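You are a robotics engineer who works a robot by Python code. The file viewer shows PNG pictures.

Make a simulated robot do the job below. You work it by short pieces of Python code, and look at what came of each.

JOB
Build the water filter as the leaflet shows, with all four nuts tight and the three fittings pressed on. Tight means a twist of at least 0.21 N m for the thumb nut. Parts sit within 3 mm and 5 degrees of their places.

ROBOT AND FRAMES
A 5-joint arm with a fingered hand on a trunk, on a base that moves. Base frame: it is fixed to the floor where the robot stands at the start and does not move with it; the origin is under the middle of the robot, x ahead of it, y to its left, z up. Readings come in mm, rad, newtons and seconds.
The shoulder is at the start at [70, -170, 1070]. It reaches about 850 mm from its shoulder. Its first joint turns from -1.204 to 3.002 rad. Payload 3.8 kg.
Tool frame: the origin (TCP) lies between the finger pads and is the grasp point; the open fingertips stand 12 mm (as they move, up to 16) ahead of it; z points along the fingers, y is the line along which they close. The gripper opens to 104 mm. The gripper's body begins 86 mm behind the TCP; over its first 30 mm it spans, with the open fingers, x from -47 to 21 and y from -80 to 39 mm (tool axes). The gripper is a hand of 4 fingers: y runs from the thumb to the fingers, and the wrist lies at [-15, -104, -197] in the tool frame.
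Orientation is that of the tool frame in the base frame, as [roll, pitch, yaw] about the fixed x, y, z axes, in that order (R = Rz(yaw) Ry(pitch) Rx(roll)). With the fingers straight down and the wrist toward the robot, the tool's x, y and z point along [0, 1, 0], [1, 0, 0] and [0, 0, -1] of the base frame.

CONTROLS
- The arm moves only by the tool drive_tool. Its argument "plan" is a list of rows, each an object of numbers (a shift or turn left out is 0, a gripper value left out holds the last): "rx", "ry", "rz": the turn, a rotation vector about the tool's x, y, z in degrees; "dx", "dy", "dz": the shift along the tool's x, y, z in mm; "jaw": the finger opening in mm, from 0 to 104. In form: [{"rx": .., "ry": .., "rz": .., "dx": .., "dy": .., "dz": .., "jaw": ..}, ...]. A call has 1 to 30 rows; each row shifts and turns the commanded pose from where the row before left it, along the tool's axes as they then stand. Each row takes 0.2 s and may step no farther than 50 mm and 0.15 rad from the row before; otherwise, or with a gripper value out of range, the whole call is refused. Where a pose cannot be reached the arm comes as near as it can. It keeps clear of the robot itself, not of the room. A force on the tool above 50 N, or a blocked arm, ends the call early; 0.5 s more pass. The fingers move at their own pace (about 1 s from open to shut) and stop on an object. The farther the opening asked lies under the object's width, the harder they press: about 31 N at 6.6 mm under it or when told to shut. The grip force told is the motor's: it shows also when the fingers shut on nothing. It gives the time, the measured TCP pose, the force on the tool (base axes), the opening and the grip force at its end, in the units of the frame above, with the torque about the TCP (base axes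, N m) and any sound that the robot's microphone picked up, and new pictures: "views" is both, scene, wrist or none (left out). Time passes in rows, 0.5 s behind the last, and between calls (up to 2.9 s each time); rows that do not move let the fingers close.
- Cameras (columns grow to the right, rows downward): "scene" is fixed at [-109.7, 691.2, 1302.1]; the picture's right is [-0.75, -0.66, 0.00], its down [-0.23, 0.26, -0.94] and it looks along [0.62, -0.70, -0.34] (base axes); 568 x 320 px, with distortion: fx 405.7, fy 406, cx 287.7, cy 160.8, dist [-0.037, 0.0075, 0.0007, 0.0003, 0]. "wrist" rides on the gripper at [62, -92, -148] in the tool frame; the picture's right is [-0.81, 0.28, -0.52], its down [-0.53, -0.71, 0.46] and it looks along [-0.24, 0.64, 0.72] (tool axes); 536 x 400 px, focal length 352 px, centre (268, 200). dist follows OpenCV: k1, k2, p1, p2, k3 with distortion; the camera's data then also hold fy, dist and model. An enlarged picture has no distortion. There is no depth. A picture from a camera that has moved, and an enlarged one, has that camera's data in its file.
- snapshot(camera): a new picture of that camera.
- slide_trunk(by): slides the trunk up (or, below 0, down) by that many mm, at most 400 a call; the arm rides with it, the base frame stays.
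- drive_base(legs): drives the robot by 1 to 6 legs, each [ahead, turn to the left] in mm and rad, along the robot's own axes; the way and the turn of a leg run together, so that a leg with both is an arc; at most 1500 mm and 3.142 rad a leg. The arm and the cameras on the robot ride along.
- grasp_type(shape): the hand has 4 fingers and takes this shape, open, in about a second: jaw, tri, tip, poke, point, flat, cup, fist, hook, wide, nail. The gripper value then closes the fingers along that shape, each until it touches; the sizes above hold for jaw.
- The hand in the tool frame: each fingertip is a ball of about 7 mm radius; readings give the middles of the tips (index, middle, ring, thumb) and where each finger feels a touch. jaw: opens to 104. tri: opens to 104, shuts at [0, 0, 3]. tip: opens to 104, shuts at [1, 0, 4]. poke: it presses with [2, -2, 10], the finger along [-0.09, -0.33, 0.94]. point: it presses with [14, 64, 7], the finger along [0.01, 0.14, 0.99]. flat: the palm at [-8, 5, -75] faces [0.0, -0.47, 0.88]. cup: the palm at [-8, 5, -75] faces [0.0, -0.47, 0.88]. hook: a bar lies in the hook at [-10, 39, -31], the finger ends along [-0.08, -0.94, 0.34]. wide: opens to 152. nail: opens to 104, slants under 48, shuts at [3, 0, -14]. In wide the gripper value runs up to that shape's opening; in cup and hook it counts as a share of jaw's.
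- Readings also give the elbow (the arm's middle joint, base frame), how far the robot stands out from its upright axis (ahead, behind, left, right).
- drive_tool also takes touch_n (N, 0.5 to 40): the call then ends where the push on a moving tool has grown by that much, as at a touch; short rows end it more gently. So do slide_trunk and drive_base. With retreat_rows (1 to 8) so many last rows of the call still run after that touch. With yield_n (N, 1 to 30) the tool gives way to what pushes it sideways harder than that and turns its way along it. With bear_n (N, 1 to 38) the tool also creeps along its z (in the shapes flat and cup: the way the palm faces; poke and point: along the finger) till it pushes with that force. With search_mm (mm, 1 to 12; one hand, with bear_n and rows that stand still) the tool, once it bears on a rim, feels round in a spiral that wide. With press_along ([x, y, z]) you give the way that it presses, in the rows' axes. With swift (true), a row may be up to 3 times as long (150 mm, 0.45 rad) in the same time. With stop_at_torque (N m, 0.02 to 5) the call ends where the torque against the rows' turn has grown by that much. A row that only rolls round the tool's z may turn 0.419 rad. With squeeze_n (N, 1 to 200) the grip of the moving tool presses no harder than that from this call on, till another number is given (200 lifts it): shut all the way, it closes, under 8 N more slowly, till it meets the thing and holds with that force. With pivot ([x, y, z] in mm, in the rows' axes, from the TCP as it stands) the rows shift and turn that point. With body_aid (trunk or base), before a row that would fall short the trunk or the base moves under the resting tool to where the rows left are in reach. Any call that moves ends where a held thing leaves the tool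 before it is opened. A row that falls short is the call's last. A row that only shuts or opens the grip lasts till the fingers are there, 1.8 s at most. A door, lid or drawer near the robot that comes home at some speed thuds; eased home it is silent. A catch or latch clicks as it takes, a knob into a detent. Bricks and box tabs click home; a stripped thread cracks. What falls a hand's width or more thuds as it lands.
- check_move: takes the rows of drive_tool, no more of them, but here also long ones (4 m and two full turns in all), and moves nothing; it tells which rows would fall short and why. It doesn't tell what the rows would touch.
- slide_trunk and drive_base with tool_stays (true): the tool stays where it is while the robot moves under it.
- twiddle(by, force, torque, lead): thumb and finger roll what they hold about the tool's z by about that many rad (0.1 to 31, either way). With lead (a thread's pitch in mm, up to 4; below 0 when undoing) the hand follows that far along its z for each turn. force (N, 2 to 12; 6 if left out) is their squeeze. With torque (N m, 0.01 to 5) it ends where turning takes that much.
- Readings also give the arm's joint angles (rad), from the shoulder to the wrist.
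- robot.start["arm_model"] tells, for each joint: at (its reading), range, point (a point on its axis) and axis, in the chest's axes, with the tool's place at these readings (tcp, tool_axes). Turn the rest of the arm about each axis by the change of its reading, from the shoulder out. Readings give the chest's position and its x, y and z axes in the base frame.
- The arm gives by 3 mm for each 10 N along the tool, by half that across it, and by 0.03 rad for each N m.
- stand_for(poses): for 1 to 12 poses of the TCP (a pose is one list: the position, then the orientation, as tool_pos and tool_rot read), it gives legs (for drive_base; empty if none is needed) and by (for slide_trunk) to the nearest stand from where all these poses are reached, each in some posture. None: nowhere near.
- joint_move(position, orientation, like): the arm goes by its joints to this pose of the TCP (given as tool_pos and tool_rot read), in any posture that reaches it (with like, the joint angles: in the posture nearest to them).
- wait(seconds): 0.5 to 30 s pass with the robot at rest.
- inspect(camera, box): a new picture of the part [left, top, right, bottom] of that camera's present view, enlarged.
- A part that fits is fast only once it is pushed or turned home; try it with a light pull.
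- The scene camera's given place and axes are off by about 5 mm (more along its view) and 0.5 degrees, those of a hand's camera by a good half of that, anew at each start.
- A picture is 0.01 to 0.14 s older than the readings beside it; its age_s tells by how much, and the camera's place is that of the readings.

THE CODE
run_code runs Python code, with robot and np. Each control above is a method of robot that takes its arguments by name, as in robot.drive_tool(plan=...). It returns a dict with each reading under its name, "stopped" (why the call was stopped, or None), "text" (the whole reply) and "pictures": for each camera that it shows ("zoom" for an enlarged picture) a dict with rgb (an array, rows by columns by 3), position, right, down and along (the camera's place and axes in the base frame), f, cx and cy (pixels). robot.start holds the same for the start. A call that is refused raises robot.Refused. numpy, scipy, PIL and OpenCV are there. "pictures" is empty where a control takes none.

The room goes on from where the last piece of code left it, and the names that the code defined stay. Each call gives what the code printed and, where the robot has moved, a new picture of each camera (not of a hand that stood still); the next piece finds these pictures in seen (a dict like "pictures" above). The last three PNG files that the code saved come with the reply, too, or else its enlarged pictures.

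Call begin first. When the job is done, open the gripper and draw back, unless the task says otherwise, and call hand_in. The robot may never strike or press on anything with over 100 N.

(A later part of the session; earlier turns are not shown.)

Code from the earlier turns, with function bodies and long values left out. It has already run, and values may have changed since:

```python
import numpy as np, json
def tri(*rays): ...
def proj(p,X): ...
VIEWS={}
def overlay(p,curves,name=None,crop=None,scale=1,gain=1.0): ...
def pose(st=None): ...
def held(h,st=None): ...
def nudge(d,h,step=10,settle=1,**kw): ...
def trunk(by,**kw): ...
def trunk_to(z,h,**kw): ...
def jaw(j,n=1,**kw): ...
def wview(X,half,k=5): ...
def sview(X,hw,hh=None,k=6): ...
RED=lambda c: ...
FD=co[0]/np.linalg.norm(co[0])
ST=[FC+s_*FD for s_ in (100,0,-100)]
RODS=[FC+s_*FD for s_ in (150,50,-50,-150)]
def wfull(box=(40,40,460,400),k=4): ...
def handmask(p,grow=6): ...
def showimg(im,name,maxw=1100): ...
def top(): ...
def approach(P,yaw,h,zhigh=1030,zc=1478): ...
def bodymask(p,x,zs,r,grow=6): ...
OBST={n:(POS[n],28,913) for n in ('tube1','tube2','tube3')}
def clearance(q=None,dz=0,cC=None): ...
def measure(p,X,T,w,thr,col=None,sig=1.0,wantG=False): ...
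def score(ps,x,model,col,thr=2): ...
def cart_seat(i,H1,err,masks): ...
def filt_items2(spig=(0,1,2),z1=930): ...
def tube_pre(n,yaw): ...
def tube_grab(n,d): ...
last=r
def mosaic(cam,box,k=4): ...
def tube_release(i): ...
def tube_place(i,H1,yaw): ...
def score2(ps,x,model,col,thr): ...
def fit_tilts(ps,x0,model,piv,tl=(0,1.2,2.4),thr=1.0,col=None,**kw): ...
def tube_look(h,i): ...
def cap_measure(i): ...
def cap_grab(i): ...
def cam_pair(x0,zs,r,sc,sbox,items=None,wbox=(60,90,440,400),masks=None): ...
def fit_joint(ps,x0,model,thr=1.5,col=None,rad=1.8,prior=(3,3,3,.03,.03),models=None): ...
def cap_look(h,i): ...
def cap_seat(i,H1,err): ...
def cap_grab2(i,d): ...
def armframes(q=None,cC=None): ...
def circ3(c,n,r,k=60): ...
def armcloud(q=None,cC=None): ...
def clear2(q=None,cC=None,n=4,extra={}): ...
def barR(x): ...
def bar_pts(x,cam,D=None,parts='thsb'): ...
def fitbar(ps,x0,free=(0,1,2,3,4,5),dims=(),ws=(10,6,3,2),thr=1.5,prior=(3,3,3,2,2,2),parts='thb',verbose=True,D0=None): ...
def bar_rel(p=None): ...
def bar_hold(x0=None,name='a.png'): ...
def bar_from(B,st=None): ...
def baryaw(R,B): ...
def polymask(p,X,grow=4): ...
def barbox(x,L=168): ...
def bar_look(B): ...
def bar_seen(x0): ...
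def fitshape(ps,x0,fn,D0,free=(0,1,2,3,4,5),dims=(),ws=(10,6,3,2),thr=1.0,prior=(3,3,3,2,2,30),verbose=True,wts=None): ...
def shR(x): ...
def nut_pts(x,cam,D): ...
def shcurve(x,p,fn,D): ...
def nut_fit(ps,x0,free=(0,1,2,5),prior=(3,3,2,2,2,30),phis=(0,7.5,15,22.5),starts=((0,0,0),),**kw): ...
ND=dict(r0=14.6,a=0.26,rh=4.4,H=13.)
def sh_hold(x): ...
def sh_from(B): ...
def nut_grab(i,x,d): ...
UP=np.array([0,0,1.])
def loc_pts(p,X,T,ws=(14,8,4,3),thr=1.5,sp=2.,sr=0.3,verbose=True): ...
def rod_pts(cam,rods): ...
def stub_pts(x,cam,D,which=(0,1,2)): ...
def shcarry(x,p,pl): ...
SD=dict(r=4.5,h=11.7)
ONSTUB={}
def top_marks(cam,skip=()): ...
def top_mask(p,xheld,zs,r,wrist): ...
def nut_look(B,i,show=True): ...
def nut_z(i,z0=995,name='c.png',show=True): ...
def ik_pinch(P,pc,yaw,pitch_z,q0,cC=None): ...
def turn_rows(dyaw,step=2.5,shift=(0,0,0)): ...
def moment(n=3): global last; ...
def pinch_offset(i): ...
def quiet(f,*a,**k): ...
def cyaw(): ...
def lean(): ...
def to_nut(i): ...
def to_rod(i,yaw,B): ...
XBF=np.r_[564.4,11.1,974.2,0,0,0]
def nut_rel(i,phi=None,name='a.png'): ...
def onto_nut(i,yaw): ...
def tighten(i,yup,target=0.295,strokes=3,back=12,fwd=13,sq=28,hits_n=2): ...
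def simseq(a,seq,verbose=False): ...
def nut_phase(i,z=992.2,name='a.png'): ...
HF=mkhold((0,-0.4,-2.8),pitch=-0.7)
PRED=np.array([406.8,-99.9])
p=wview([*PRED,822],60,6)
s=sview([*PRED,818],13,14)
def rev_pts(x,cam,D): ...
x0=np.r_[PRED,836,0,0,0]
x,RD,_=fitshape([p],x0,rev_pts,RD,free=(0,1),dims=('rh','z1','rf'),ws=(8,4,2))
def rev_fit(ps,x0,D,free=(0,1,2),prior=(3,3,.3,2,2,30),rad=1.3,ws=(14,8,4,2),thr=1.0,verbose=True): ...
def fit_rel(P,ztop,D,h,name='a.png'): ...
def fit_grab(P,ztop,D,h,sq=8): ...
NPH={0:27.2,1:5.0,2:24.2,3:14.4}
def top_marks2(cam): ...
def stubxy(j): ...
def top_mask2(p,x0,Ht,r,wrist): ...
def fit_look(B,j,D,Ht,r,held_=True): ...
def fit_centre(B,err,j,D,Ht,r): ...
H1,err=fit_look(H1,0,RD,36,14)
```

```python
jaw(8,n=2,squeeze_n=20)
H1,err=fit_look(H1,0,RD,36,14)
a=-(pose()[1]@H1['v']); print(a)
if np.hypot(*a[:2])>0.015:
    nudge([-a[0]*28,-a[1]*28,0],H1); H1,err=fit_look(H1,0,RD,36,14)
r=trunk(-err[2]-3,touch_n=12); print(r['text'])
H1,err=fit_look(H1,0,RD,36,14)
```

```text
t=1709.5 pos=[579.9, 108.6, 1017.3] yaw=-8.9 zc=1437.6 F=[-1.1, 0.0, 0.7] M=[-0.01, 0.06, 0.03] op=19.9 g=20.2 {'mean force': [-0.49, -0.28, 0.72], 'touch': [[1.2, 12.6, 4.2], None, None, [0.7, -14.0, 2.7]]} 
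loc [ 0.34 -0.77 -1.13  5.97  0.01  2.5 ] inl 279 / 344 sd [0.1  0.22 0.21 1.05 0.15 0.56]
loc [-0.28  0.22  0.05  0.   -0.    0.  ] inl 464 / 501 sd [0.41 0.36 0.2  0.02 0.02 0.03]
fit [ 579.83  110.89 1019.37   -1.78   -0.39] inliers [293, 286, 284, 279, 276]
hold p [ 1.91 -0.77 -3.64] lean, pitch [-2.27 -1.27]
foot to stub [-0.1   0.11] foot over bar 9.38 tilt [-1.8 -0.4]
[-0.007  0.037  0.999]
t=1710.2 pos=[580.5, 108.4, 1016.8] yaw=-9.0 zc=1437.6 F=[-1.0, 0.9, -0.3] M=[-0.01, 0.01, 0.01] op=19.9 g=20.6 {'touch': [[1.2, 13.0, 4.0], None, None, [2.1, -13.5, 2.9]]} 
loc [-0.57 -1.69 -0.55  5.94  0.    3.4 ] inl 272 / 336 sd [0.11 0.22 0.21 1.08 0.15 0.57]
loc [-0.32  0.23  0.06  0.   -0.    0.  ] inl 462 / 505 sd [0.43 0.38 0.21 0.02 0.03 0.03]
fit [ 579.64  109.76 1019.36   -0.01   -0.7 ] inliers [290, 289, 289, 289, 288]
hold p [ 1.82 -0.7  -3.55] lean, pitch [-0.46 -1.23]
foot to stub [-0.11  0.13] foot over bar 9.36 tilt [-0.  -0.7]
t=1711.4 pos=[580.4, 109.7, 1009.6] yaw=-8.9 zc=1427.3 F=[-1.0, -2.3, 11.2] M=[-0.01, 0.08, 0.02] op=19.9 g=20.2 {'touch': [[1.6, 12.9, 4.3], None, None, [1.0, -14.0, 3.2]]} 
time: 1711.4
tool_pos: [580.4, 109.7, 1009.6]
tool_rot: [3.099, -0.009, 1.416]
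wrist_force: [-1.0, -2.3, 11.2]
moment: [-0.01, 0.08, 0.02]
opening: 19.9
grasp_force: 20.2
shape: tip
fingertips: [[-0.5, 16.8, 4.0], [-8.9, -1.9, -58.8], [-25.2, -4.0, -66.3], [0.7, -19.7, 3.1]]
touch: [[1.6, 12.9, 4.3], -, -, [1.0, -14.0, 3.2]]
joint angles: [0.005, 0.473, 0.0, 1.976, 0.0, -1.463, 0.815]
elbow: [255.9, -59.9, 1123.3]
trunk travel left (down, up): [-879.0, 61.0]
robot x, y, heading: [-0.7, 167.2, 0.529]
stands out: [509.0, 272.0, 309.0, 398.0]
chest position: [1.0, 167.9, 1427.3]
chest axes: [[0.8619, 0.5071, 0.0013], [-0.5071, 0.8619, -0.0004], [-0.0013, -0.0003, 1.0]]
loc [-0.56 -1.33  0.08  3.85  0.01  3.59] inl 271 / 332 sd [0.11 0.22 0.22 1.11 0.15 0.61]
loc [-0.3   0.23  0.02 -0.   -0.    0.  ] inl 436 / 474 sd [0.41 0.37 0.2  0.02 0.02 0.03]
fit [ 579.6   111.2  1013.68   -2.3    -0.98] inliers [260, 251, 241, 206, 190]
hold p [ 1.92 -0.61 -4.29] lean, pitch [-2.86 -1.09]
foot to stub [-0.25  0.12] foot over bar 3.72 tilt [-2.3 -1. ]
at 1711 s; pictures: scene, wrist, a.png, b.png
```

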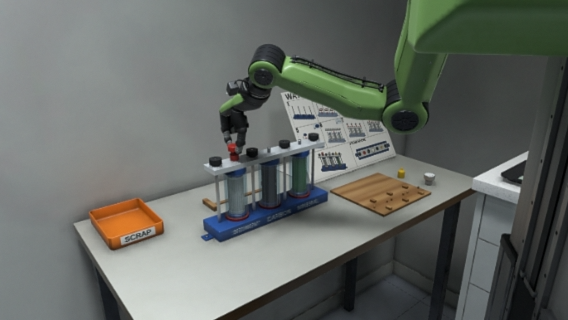

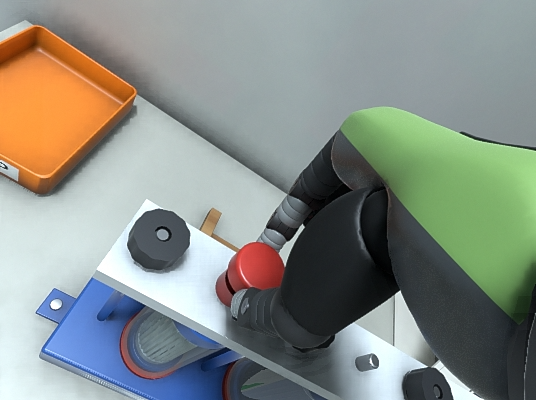

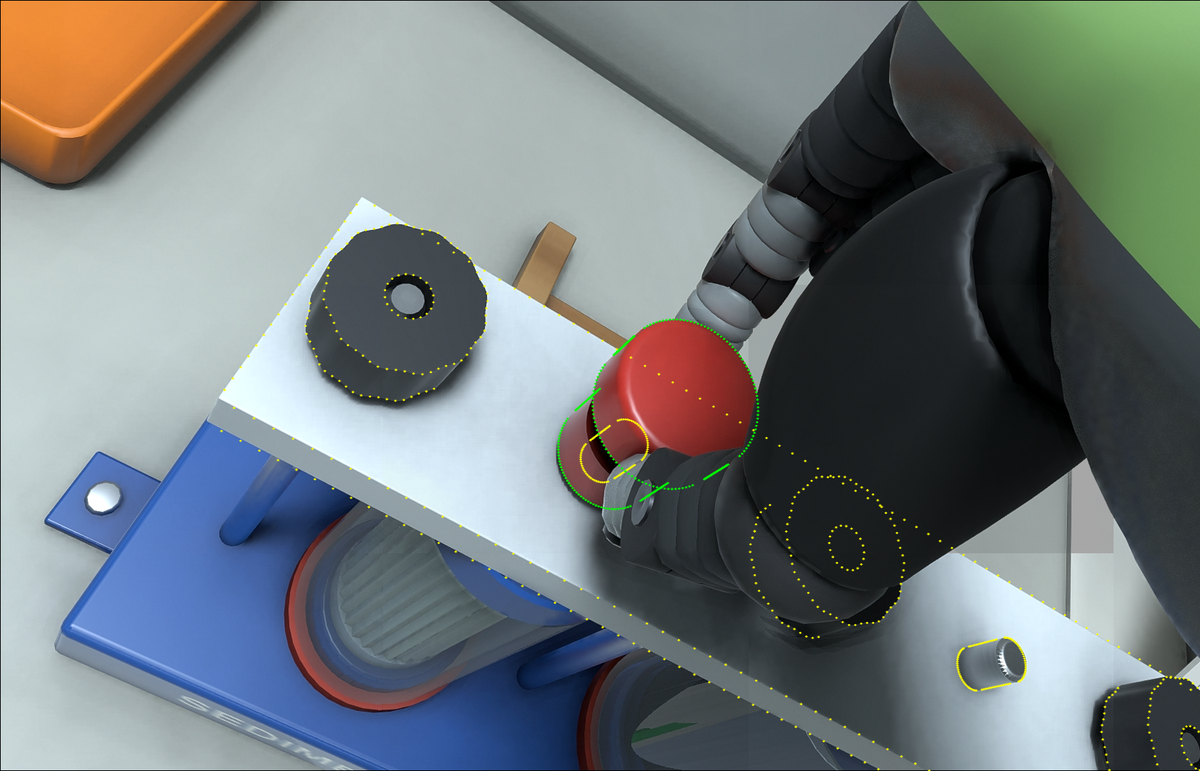

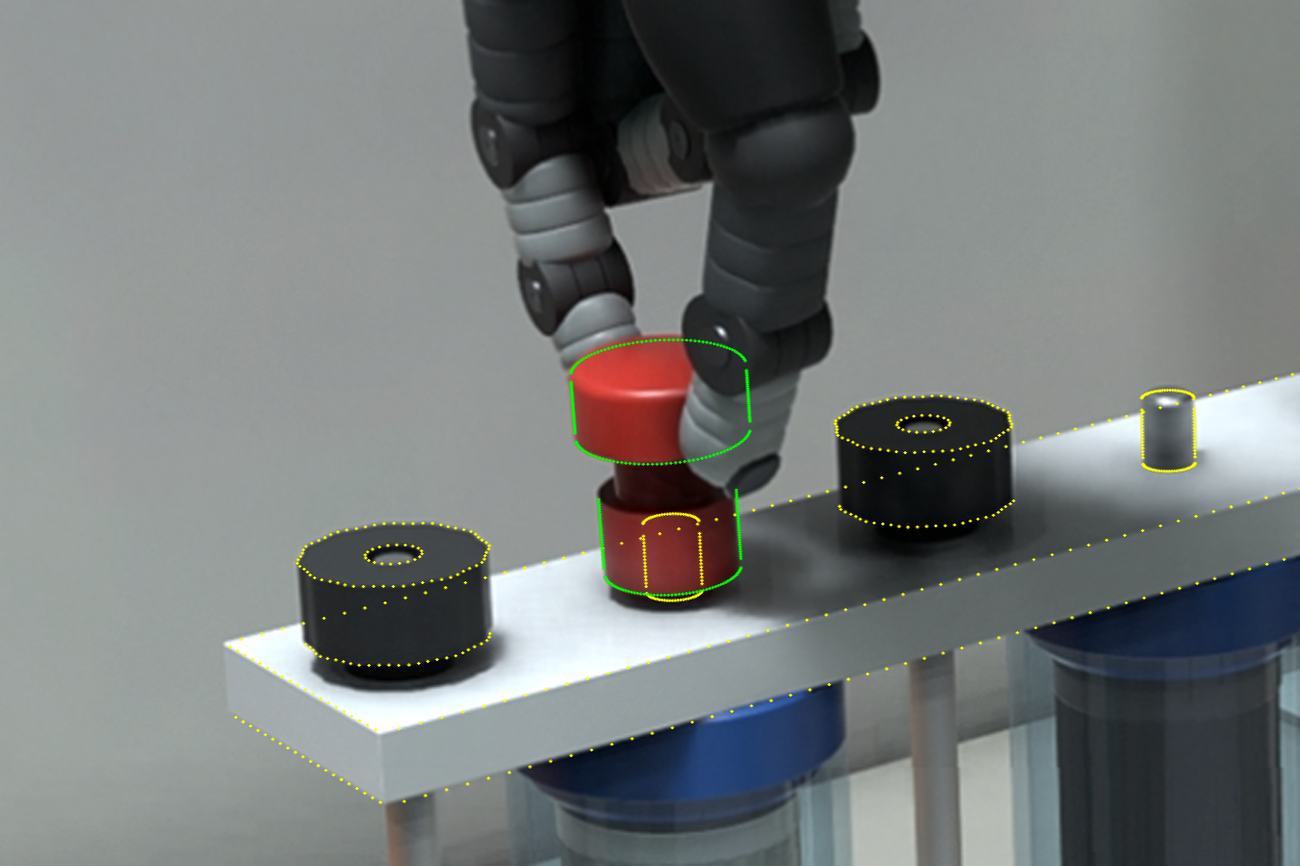

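```python
nudge([0.5,-1.2,0],H1)
H1,err=fit_look(H1,0,RD,36,14)
r=trunk(-err[2]-3,touch_n=12); print(r['text'])
H1,err=fit_look(H1,0,RD,36,14)
```

```text
t=1711.9 pos=[579.6, 108.9, 1007.6] yaw=-9.3 zc=1427.3 F=[-1.6, -0.8, 6.9] M=[0.06, 0.08, 0.04] op=19.9 g=20.5 {'touch': [[0.6, 13.5, 4.2], None, None, [1.0, -14.1, 2.6]], 'heard': 'snap'} 
loc [ 0.46 -1.91 -0.06  4.93  0.01  3.86] inl 265 / 329 sd [0.12 0.24 0.23 1.2  0.15 0.64]
loc [-0.23  0.18  0.04  0.   -0.    0.  ] inl 437 / 475 sd [0.37 0.34 0.18 0.02 0.02 0.02]
fit [ 579.8   109.57 1011.43    0.69    0.11] inliers [232, 230, 229, 227, 220]
hold p [ 1.5  -0.6  -4.25] lean, pitch [-0.24 -2.61]
foot to stub [ 0.24 -0.13] foot over bar 1.43 tilt [0.7 0.1]
t=1712.6 pos=[581.0, 108.0, 1005.4] yaw=-9.3 zc=1422.5 F=[-2.5, -0.9, 11.0] M=[0.05, 0.1, -0.02] op=19.9 g=20.0 {'touch': [[0.7, 13.0, 4.0], None, None, [1.2, -14.3, 3.7]]} 
time: 1712.6
tool_pos: [581.0, 108.0, 1005.4]
tool_rot: [3.099, -0.014, 1.409]
wrist_force: [-2.5, -0.9, 11.0]
moment: [0.05, 0.1, -0.02]
opening: 19.9
grasp_force: 20.0
shape: tip
fingertips: [[-0.5, 16.8, 4.0], [-8.9, -1.9, -58.8], [-25.2, -4.0, -66.3], [0.7, -19.7, 3.1]]
touch: [[0.7, 13.0, 4.0], -, -, [1.2, -14.3, 3.7]]
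joint angles: [0.003, 0.476, 0.0, 1.976, 0.0, -1.463, 0.824]
elbow: [253.5, -66.0, 1119.6]
trunk travel left (down, up): [-874.0, 66.0]
robot x, y, heading: [-0.7, 167.2, 0.529]
stands out: [508.0, 272.0, 309.0, 399.0]
chest position: [-0.9, 168.2, 1422.5]
chest axes: [[0.8618, 0.5072, 0.0017], [-0.5072, 0.8618, -0.0007], [-0.0018, -0.0003, 1.0]]
loc [-0.88 -0.32  0.38  2.78  0.    3.96] inl 263 / 322 sd [0.12 0.23 0.23 1.18 0.15 0.66]
loc [-0.3   0.22  0.01 -0.   -0.    0.  ] inl 435 / 473 sd [0.41 0.37 0.2  0.02 0.02 0.03]
fit [ 579.88  109.76 1010.2     0.06   -0.54] inliers [270, 268, 267, 231, 219]
hold p [ 1.32 -0.54 -4.63] lean, pitch [-0.81 -1.89]
foot to stub [-0.25  0.08] foot over bar 0.2 tilt [ 0.1 -0.5]
at 1713 s; pictures: scene, wrist, a.png, b.png
```

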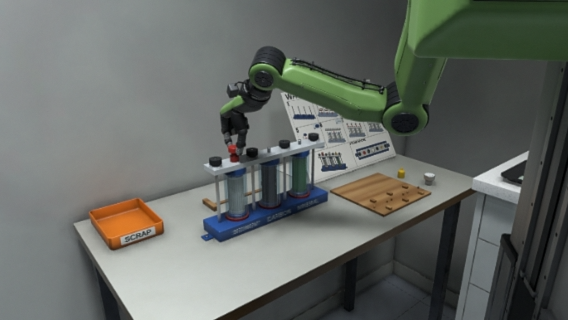

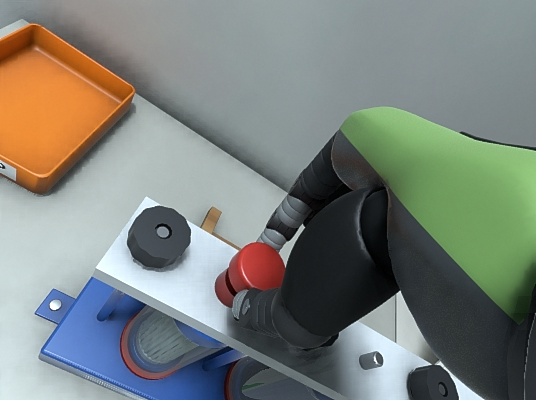

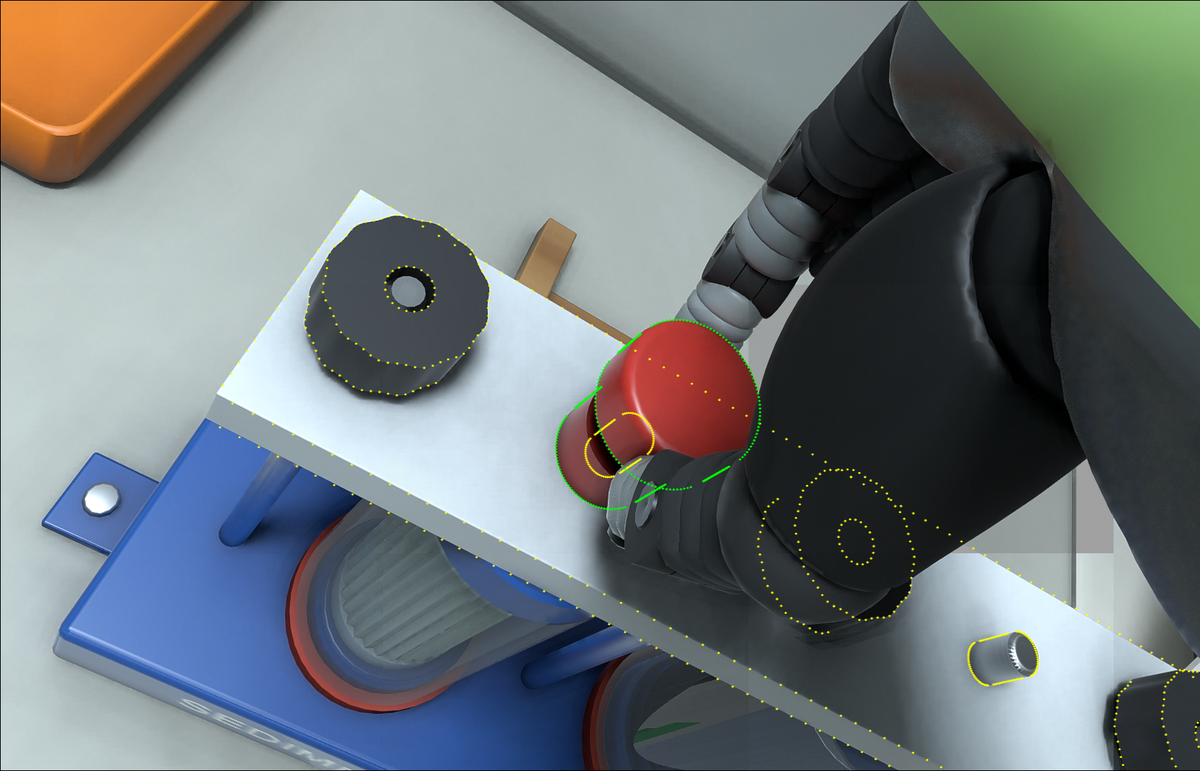

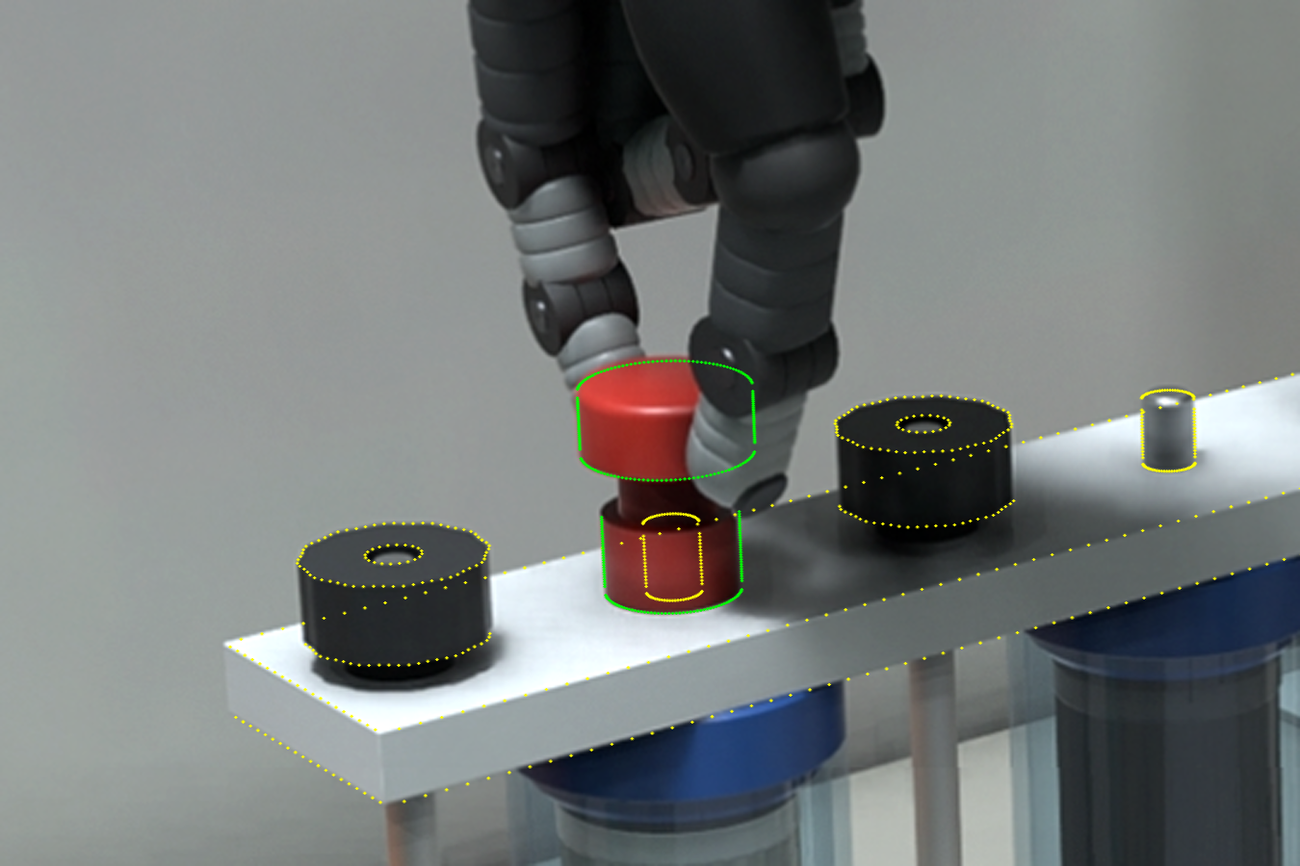

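```python
r=trunk(-2,touch_n=8)
H1,err=fit_look(H1,0,RD,36,14)
def pull_test(B,j,D,Ht,r_,pull=2.5):
    for k in range(8):
        M,F=moment(1)
        if F[2]<-pull: break
        trunk(max(0.8,min(4,(F[2]+pull)*0.25)))
    print('pulling with',F.round(1)); B,err=fit_look(B,j,D,Ht,r_); return B,err,F
H1,err,F=pull_test(H1,0,RD,36,14)
```

```text
t=1713.5 pos=[580.8, 108.3, 1004.9] yaw=-9.3 zc=1420.1 F=[-2.1, -1.6, 16.2] M=[0.02, 0.09, -0.03] op=20.0 g=20.0 {'touch': [[0.6, 12.6, 3.6], None, None, [-0.4, -13.9, 2.8]]} 
loc [-0.73 -0.46  0.47  3.96  0.01  3.15] inl 260 / 318 sd [0.11 0.22 0.22 1.12 0.15 0.62]
loc [-0.26  0.19 -0.01 -0.   -0.    0.  ] inl 437 / 475 sd [0.39 0.35 0.19 0.02 0.02 0.03]
fit [ 579.87  109.87 1010.21   -0.12   -0.55] inliers [264, 263, 261, 242, 218]
hold p [ 1.18 -0.36 -5.13] lean, pitch [-1.   -2.07]
foot to stub [-0.25  0.09] foot over bar 0.21 tilt [-0.1 -0.5]
t=1714.8 pos=[580.9, 107.8, 1005.4] yaw=-9.5 zc=1424.3 F=[-1.4, 0.7, 9.1] M=[0.01, 0.07, -0.02] op=19.9 g=20.4 {'touch': [[0.6, 13.2, 4.0], None, None, [0.9, -14.2, 3.0]]} 
t=1715.7 pos=[581.0, 107.6, 1005.7] yaw=-9.5 zc=1423.4 F=[-2.5, 1.6, 5.6] M=[0.04, 0.08, 0.02] op=19.9 g=20.2 {'touch': [[1.8, 12.8, 3.6], None, None, [1.0, -14.1, 3.7]]} 
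t=1716.8 pos=[581.2, 108.4, 1006.4] yaw=-9.4 zc=1426.5 F=[-1.7, 3.1, 1.2] M=[0.05, 0.08, -0.01] op=19.8 g=19.8 {'touch': [[1.3, 13.7, 3.5], None, None, [0.7, -14.1, 2.7]]} 
t=1717.7 pos=[581.2, 108.5, 1006.5] yaw=-9.4 zc=1426.5 F=[-1.1, 0.8, -0.3] M=[-0.01, 0.06, 0.02] op=19.8 g=20.5 {'touch': [[1.2, 13.3, 4.7], None, None, [0.4, -14.3, 2.9]]} 
t=1719.0 pos=[581.5, 108.0, 1006.8] yaw=-9.4 zc=1429.9 F=[-3.1, 2.4, -2.2] M=[0.02, 0.06, -0.01] op=19.3 g=20.3 {'touch': [[1.3, 12.7, 4.0], None, None, [0.6, -13.8, 2.1]]} 
t=1720.0 pos=[581.4, 108.0, 1006.9] yaw=-9.3 zc=1429.9 F=[-1.3, 2.0, -3.2] M=[0.0, 0.06, 0.04] op=19.2 g=20.0 {'touch': [[0.6, 12.3, 3.6], None, None, [1.2, -14.4, 3.0]]} 
pulling with [-2.1  2.8 -2.8]
loc [-0.85 -1.49  0.09  3.02  0.01  1.71] inl 271 / 330 sd [0.1  0.19 0.18 0.95 0.15 0.52]
loc [-0.31  0.24  0.01 -0.   -0.    0.  ] inl 438 / 476 sd [0.42 0.38 0.21 0.02 0.02 0.03]
fit [ 580.19  109.18 1010.19    1.09    0.07] inliers [285, 283, 240, 237, 124]
hold p [ 1.99 -0.81 -3.43] lean, pitch [ 0.55 -2.08]
foot to stub [-0.18  0.02] foot over bar 0.19 tilt [1.1 0.1]
at 1721 s; pictures: scene, wrist, a.png, b.png
```

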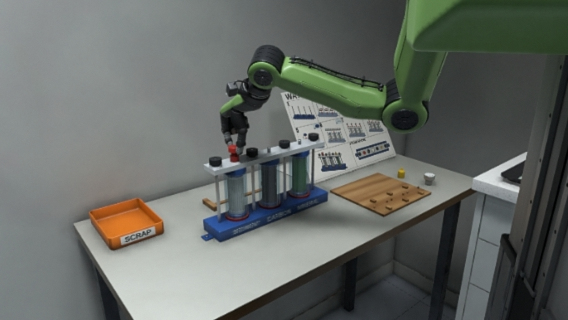

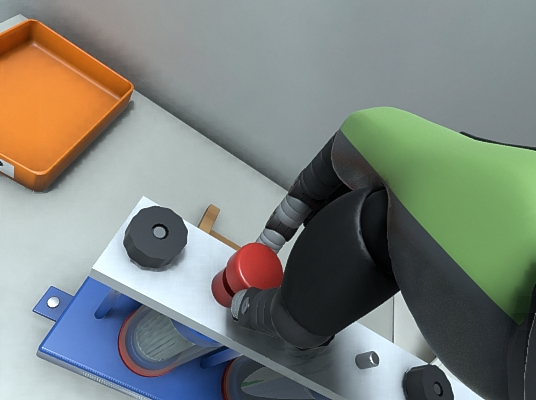

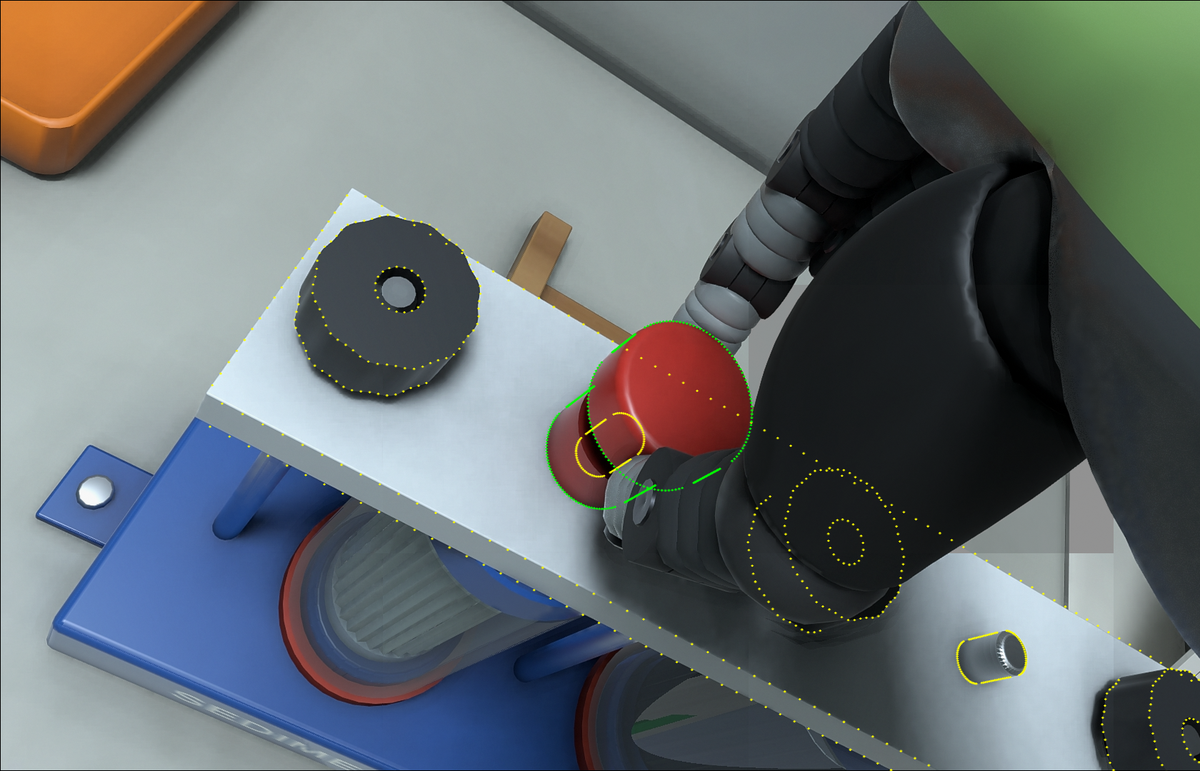

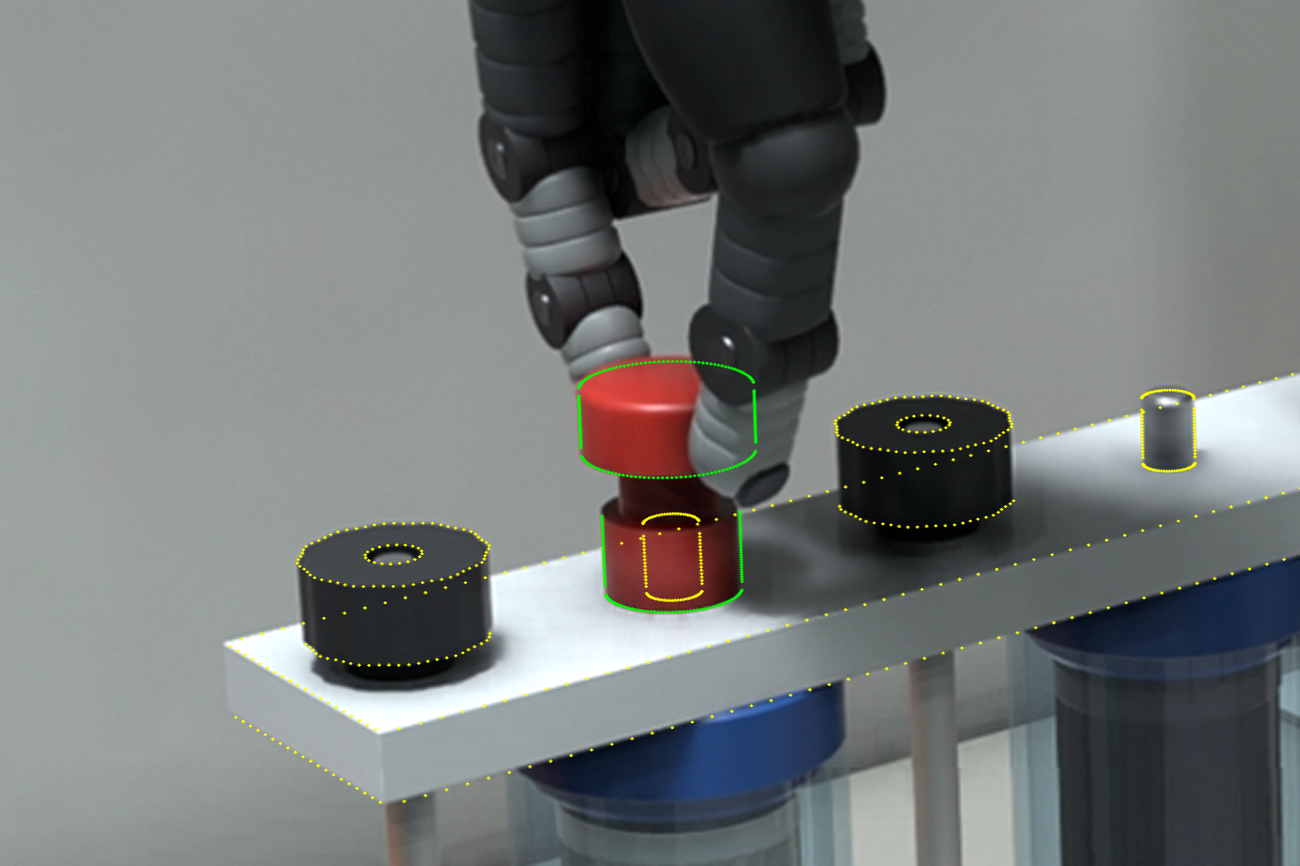

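```python
trunk(-1)
jaw(46,n=2); trunk(35,touch_n=4); top()
ONSTUB[0]=(36,14.5); OBST['red']=(np.array(ST[0]),14,1011)
s=sview([350,-455,820],26,16)
G=tri([(VIEWS['gaugeA'],(346,268)),(s,(580/3,246/3))]) if False else None
def rayd(p,uv):
    d=p['along']+(uv[0]-p['cx'])/p['f']*p['right']+(uv[1]-p['cy'])/p['f']*p['down']; return np.array(p['position']),d/np.linalg.norm(d)
def tri2(obs):
    A=np.zeros((3,3));b=np.zeros(3)
    for p,uv in obs:
        o,d=rayd(p,uv); M=np.eye(3)-np.outer(d,d); A+=M; b+=M@o
    X=np.linalg.solve(A,b); print(X,[ (proj(p,X)[0]-uv).round(1) for p,uv in obs]); return X
G=tri2([(VIEWS['gaugeA'],np.array([346,268.])),(s,np.array([580/3,246/3]))])
def onz2(p,uv,z): o,d=rayd(p,uv); return o+d*(z-o[2])/d[2]
for nm,uv in (('needle tip',(340,353)),('bar text',(383,350))):
    v=onz2(VIEWS['gaugeA'],uv,G[2])-onz2(VIEWS['gaugeA'],(346,268),G[2]); print(nm,v.round(1),np.degrees(np.arctan2(v[1],v[0])).round(1))
```

```text
t=1721.0 pos=[581.5, 107.9, 1006.8] yaw=-9.5 zc=1430.0 F=[-2.1, 2.1, -2.2] M=[0.03, 0.08, 0.03] op=19.2 g=20.3 {'touch': [[0.3, 12.6, 3.8], None, None, [1.6, -13.6, 2.7]]} 
t=1722.6 pos=[581.7, 105.5, 1007.7] yaw=-9.3 zc=1429.9 F=[-0.3, 0.0, -0.3] M=[0.03, 0.02, 0.0] op=45.1 g=0.1 {'mean force': [-0.41, 0.7, -0.18]} 
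t=1725.5 pos=[581.6, 106.6, 1042.5] yaw=-9.5 zc=1462.7 F=[-1.5, -0.1, 0.6] M=[-0.03, 0.01, 0.02] op=45.0 g=0.1  
t=1726.4 pos=[582.7, 106.7, 1057.2] yaw=-9.5 zc=1478.0 F=[0.0, 0.3, 0.9] M=[0.0, -0.01, 0.03] op=45.0 g=0.1  
[ 335.131 -457.366  832.217] [array([-4.8, -0.2]), array([ 0.7, -0.7])]
needle tip [-5.6  8.1  0. ] 124.4
bar text [-8.8  1.8  0. ] 168.3
at 1726 s; pictures: scene, wrist, 4781_zoom.png
```

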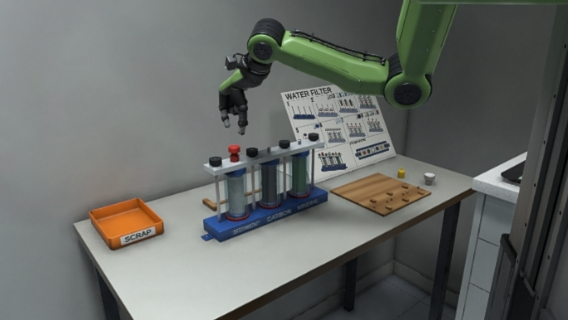

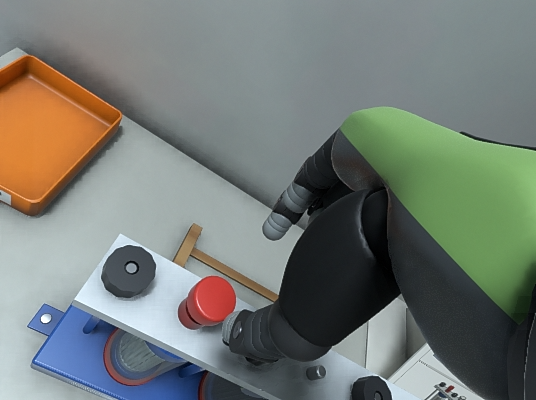

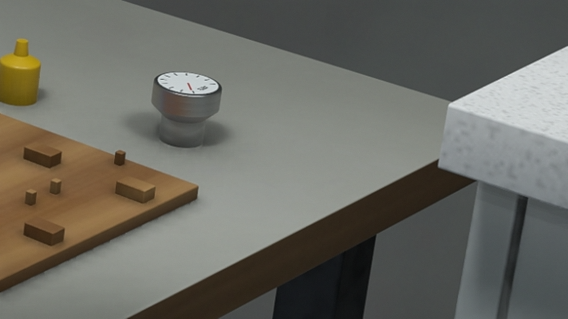

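```python
PG=np.array([335.1,-457.4])
jaw(50,n=1)
approach(PG,-75,HF,zhigh=1060)
trunk_to(868,HF,touch_n=4)
p=wview([*PG,818],60,6); p['mask']=handmask(p); s=sview([*PG,816],14,13)
GD=dict(rd=15.,rh=16.5,z1=-1.0,z2=-12.,rf=11.,z3=-20.,z4=-32.2,m=lambda D:[('all',0,D['rd']),('far',D['z1'],D['rh']),('side',D['z2']+1,D['rh'],D['z1']-1),('near',D['z2'],D['rh']),('near',D['z4'],D['rf']),('side',D['z4']+1,D['rf'],D['z3']-1)])
x0=np.r_[PG,832.2,0,0,0]
showimg(overlay(p,[shcurve(x0,p,rev_pts,GD)],gain=1.3),'a.png',800); showimg(overlay(s,[shcurve(x0,s,rev_pts,GD)],scale=4,gain=1.3),'b.png',700)
```

```text
t=1727.0 pos=[582.6, 106.7, 1057.4] yaw=-9.5 zc=1478.0 F=[-0.4, 1.2, 0.4] M=[-0.03, -0.03, 0.0] op=48.6 g=0.1 {'mean force': [-0.21, -0.02, -0.01]} 
heading -24.3 [ 0.356  0.495  1.452 -1.364  0.817] 0.0
t=1731.5 pos=[286.0, -340.1, 1058.0] yaw=-64.4 zc=1478.0 F=[0.5, -0.3, 0.0] M=[0.02, 0.01, -0.04] op=48.9 g=0.1 {'mean force': [-0.02, 0.0, -0.18]} 
  base [0.7, 170.3, -0.428] heading -24.3
t=1733.4 pos=[335.7, -459.3, 1057.2] yaw=-75.0 zc=1478.1 F=[0.1, -0.5, 0.0] M=[-0.03, -0.01, 0.0] op=48.9 g=0.1  
t=1745.8 pos=[335.6, -459.1, 865.4] yaw=-75.0 zc=1286.9 F=[-0.2, 0.5, 0.5] M=[-0.03, 0.02, -0.01] op=48.9 g=0.1
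at 1746 s; pictures: scene, wrist, a.png, b.png
```

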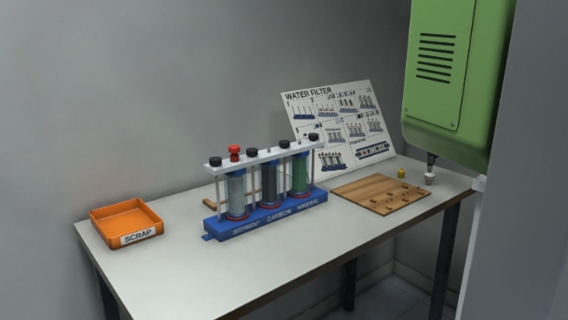

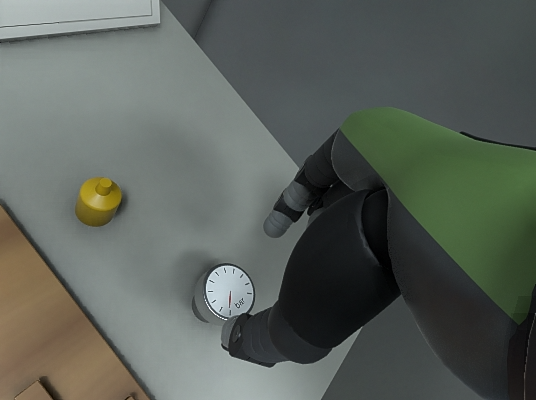

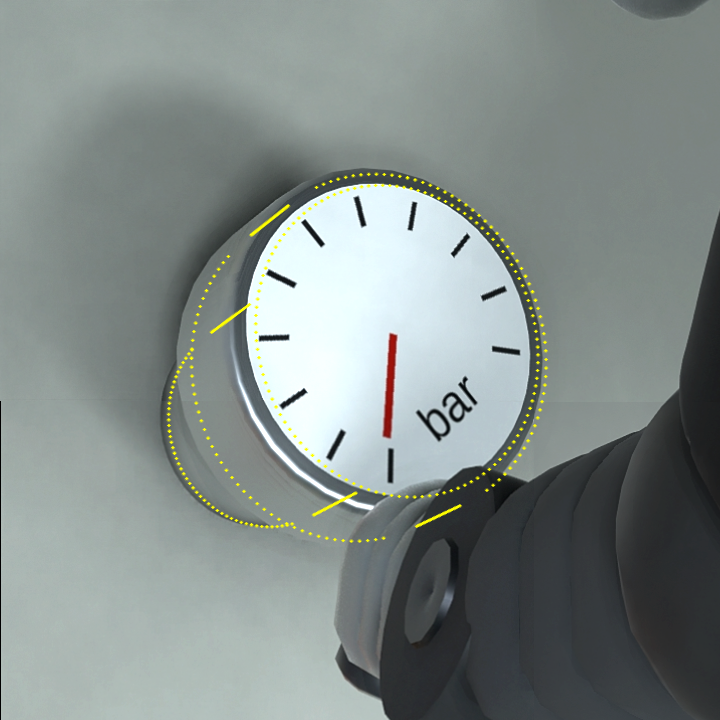

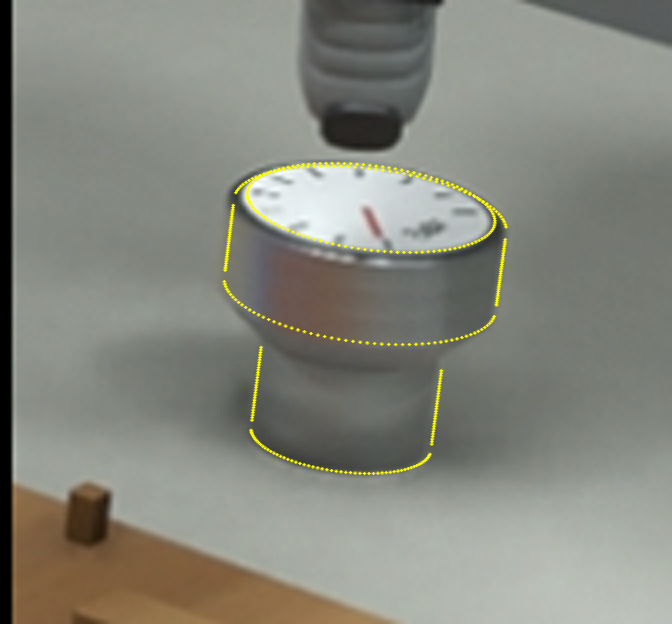

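```python
VIEWS['yelB']=wview([427.4,-452.5,818],45,6); VIEWS['yelS']=sview([427.4,-452.5,817],12,12)
x,GD,_=fitshape([p],np.r_[335.7,-457.2,832.2,0,0,0],rev_pts,dict(GD,rh=17.),free=(0,1),dims=('rd','rh','z1','z2'),ws=(10,5,3,2))
x2,GD2,_=fitshape([s],x,rev_pts,GD,free=(0,1,2),dims=('z2','z4'),ws=(4,3,2),prior=(.3,.3,1,1,1,1))
showimg(overlay(p,[shcurve(x,p,rev_pts,GD)],gain=1.3),'c.png',800)
PG=x[:2]
```

```text
fit [ 335.85 -456.84  832.2     0.      0.      0.  ] {'rd': 15.01, 'rh': 17.02, 'z1': -1.07, 'z2': -12.04} inl 224 / 227 sd [0.02 0.01 0.02 0.03 0.06 0.08]
fit [ 335.49 -456.89  832.09    0.      0.      0.  ] {'z2': -12.19, 'z4': -32.14} inl 393 / 411 sd [0.09 0.19 0.1  0.12 0.11]
at 1746 s; pictures: c.png
```

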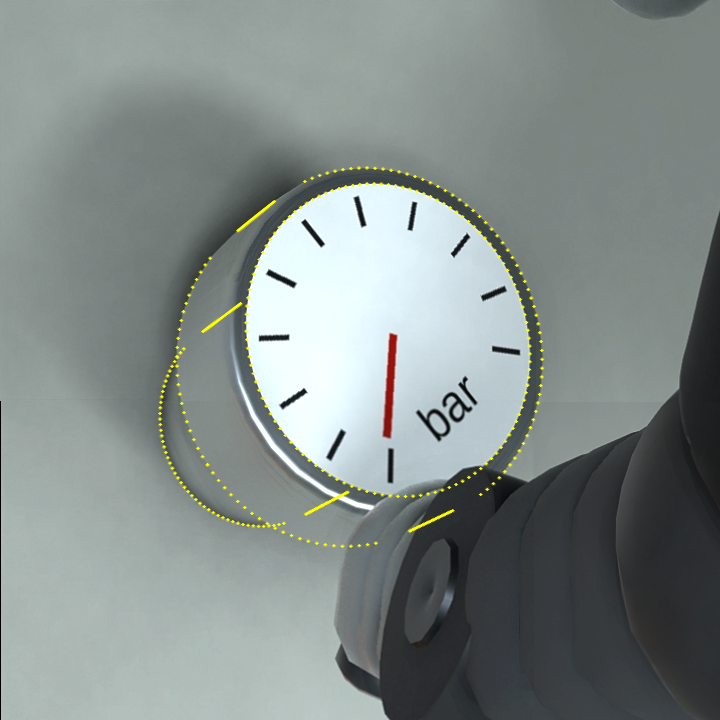

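```python
def needle(p,x):
    im=p['rgb'].astype(int); m=(im[...,0]>im[...,1]+45)&(im[...,0]>im[...,2]+45)&polymask(p,circ3(x[:3],UP,13),0)
    v,u=np.nonzero(m); X=np.array([onz2(p,(a,b),x[2]) for a,b in zip(u,v)])[:,:2]; c=X.mean(0); w,V=np.linalg.eigh(np.cov((X-c).T)); a=V[:,1]*np.sign(V[:,1]@(c-x[:2]))
    return np.degrees(np.arctan2(a[1],a[0])),len(u)
NEEDLE0=needle(p,x); print(NEEDLE0)
H1=fit_grab(PG,832.2,GD,HF)
```

```text
(np.float64(123.2097416515897), 776)
fit [ 335.85 -456.81  832.26    0.      0.  ] inliers [222, 222, 222, 222, 222]
to part [  0.36   1.87 -35.93]
t=1746.3 pos=[336.0, -455.9, 866.3] yaw=-74.8 zc=1286.9 F=[0.1, 0.3, 0.1] M=[0.02, 0.03, 0.01] op=48.9 g=0.1  
t=1749.0 pos=[335.6, -458.1, 830.4] yaw=-74.8 zc=1252.8 F=[1.3, 0.5, 0.5] M=[0.02, 0.01, -0.01] op=48.9 g=0.0  
fit [ 335.43 -456.91  833.68    0.      0.  ] inliers [143, 143, 142, 93, 88]
to part [-0.05  0.78  0.49]
hold p [ 0.15 -1.16 -3.29] lean, pitch [-0.11 -0.55]
t=1750.1 pos=[335.5, -458.2, 830.3] yaw=-74.8 zc=1252.8 F=[-0.5, 0.0, 0.0] M=[-0.02, -0.01, 0.0] op=30.1 g=2.6 {'mean force': [0.13, -0.15, 0.26], 'touch': [[-0.3, 16.9, 4.4], None, None, [-0.8, -16.4, 2.6]]} 
t=1751.0 pos=[335.7, -458.2, 830.3] yaw=-74.8 zc=1252.9 F=[0.0, 0.6, 0.7] M=[0.03, 0.02, 0.0] op=28.5 g=7.9 {'mean force': [0.11, 0.23, 0.18], 'touch': [[-0.9, 15.7, 3.6], None, None, [-0.6, -17.0, 3.3]]} 
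t=1752.0 pos=[336.1, -457.2, 858.3] yaw=-75.0 zc=1277.8 F=[-0.4, -0.3, -0.5] M=[-0.03, 0.01, 0.02] op=28.9 g=7.8 {'touch': [[-0.9, 16.4, 3.8], None, None, [0.2, -17.1, 2.9]]} 
fit [ 335.9  -456.8   861.55    0.11    0.01] inliers [142, 140, 72, 71, 63]
hold p [-0.1  -0.39 -3.25] lean, pitch [ 0.07 -0.89]
at 1752 s; pictures: scene, wrist, a.png, b.png
```

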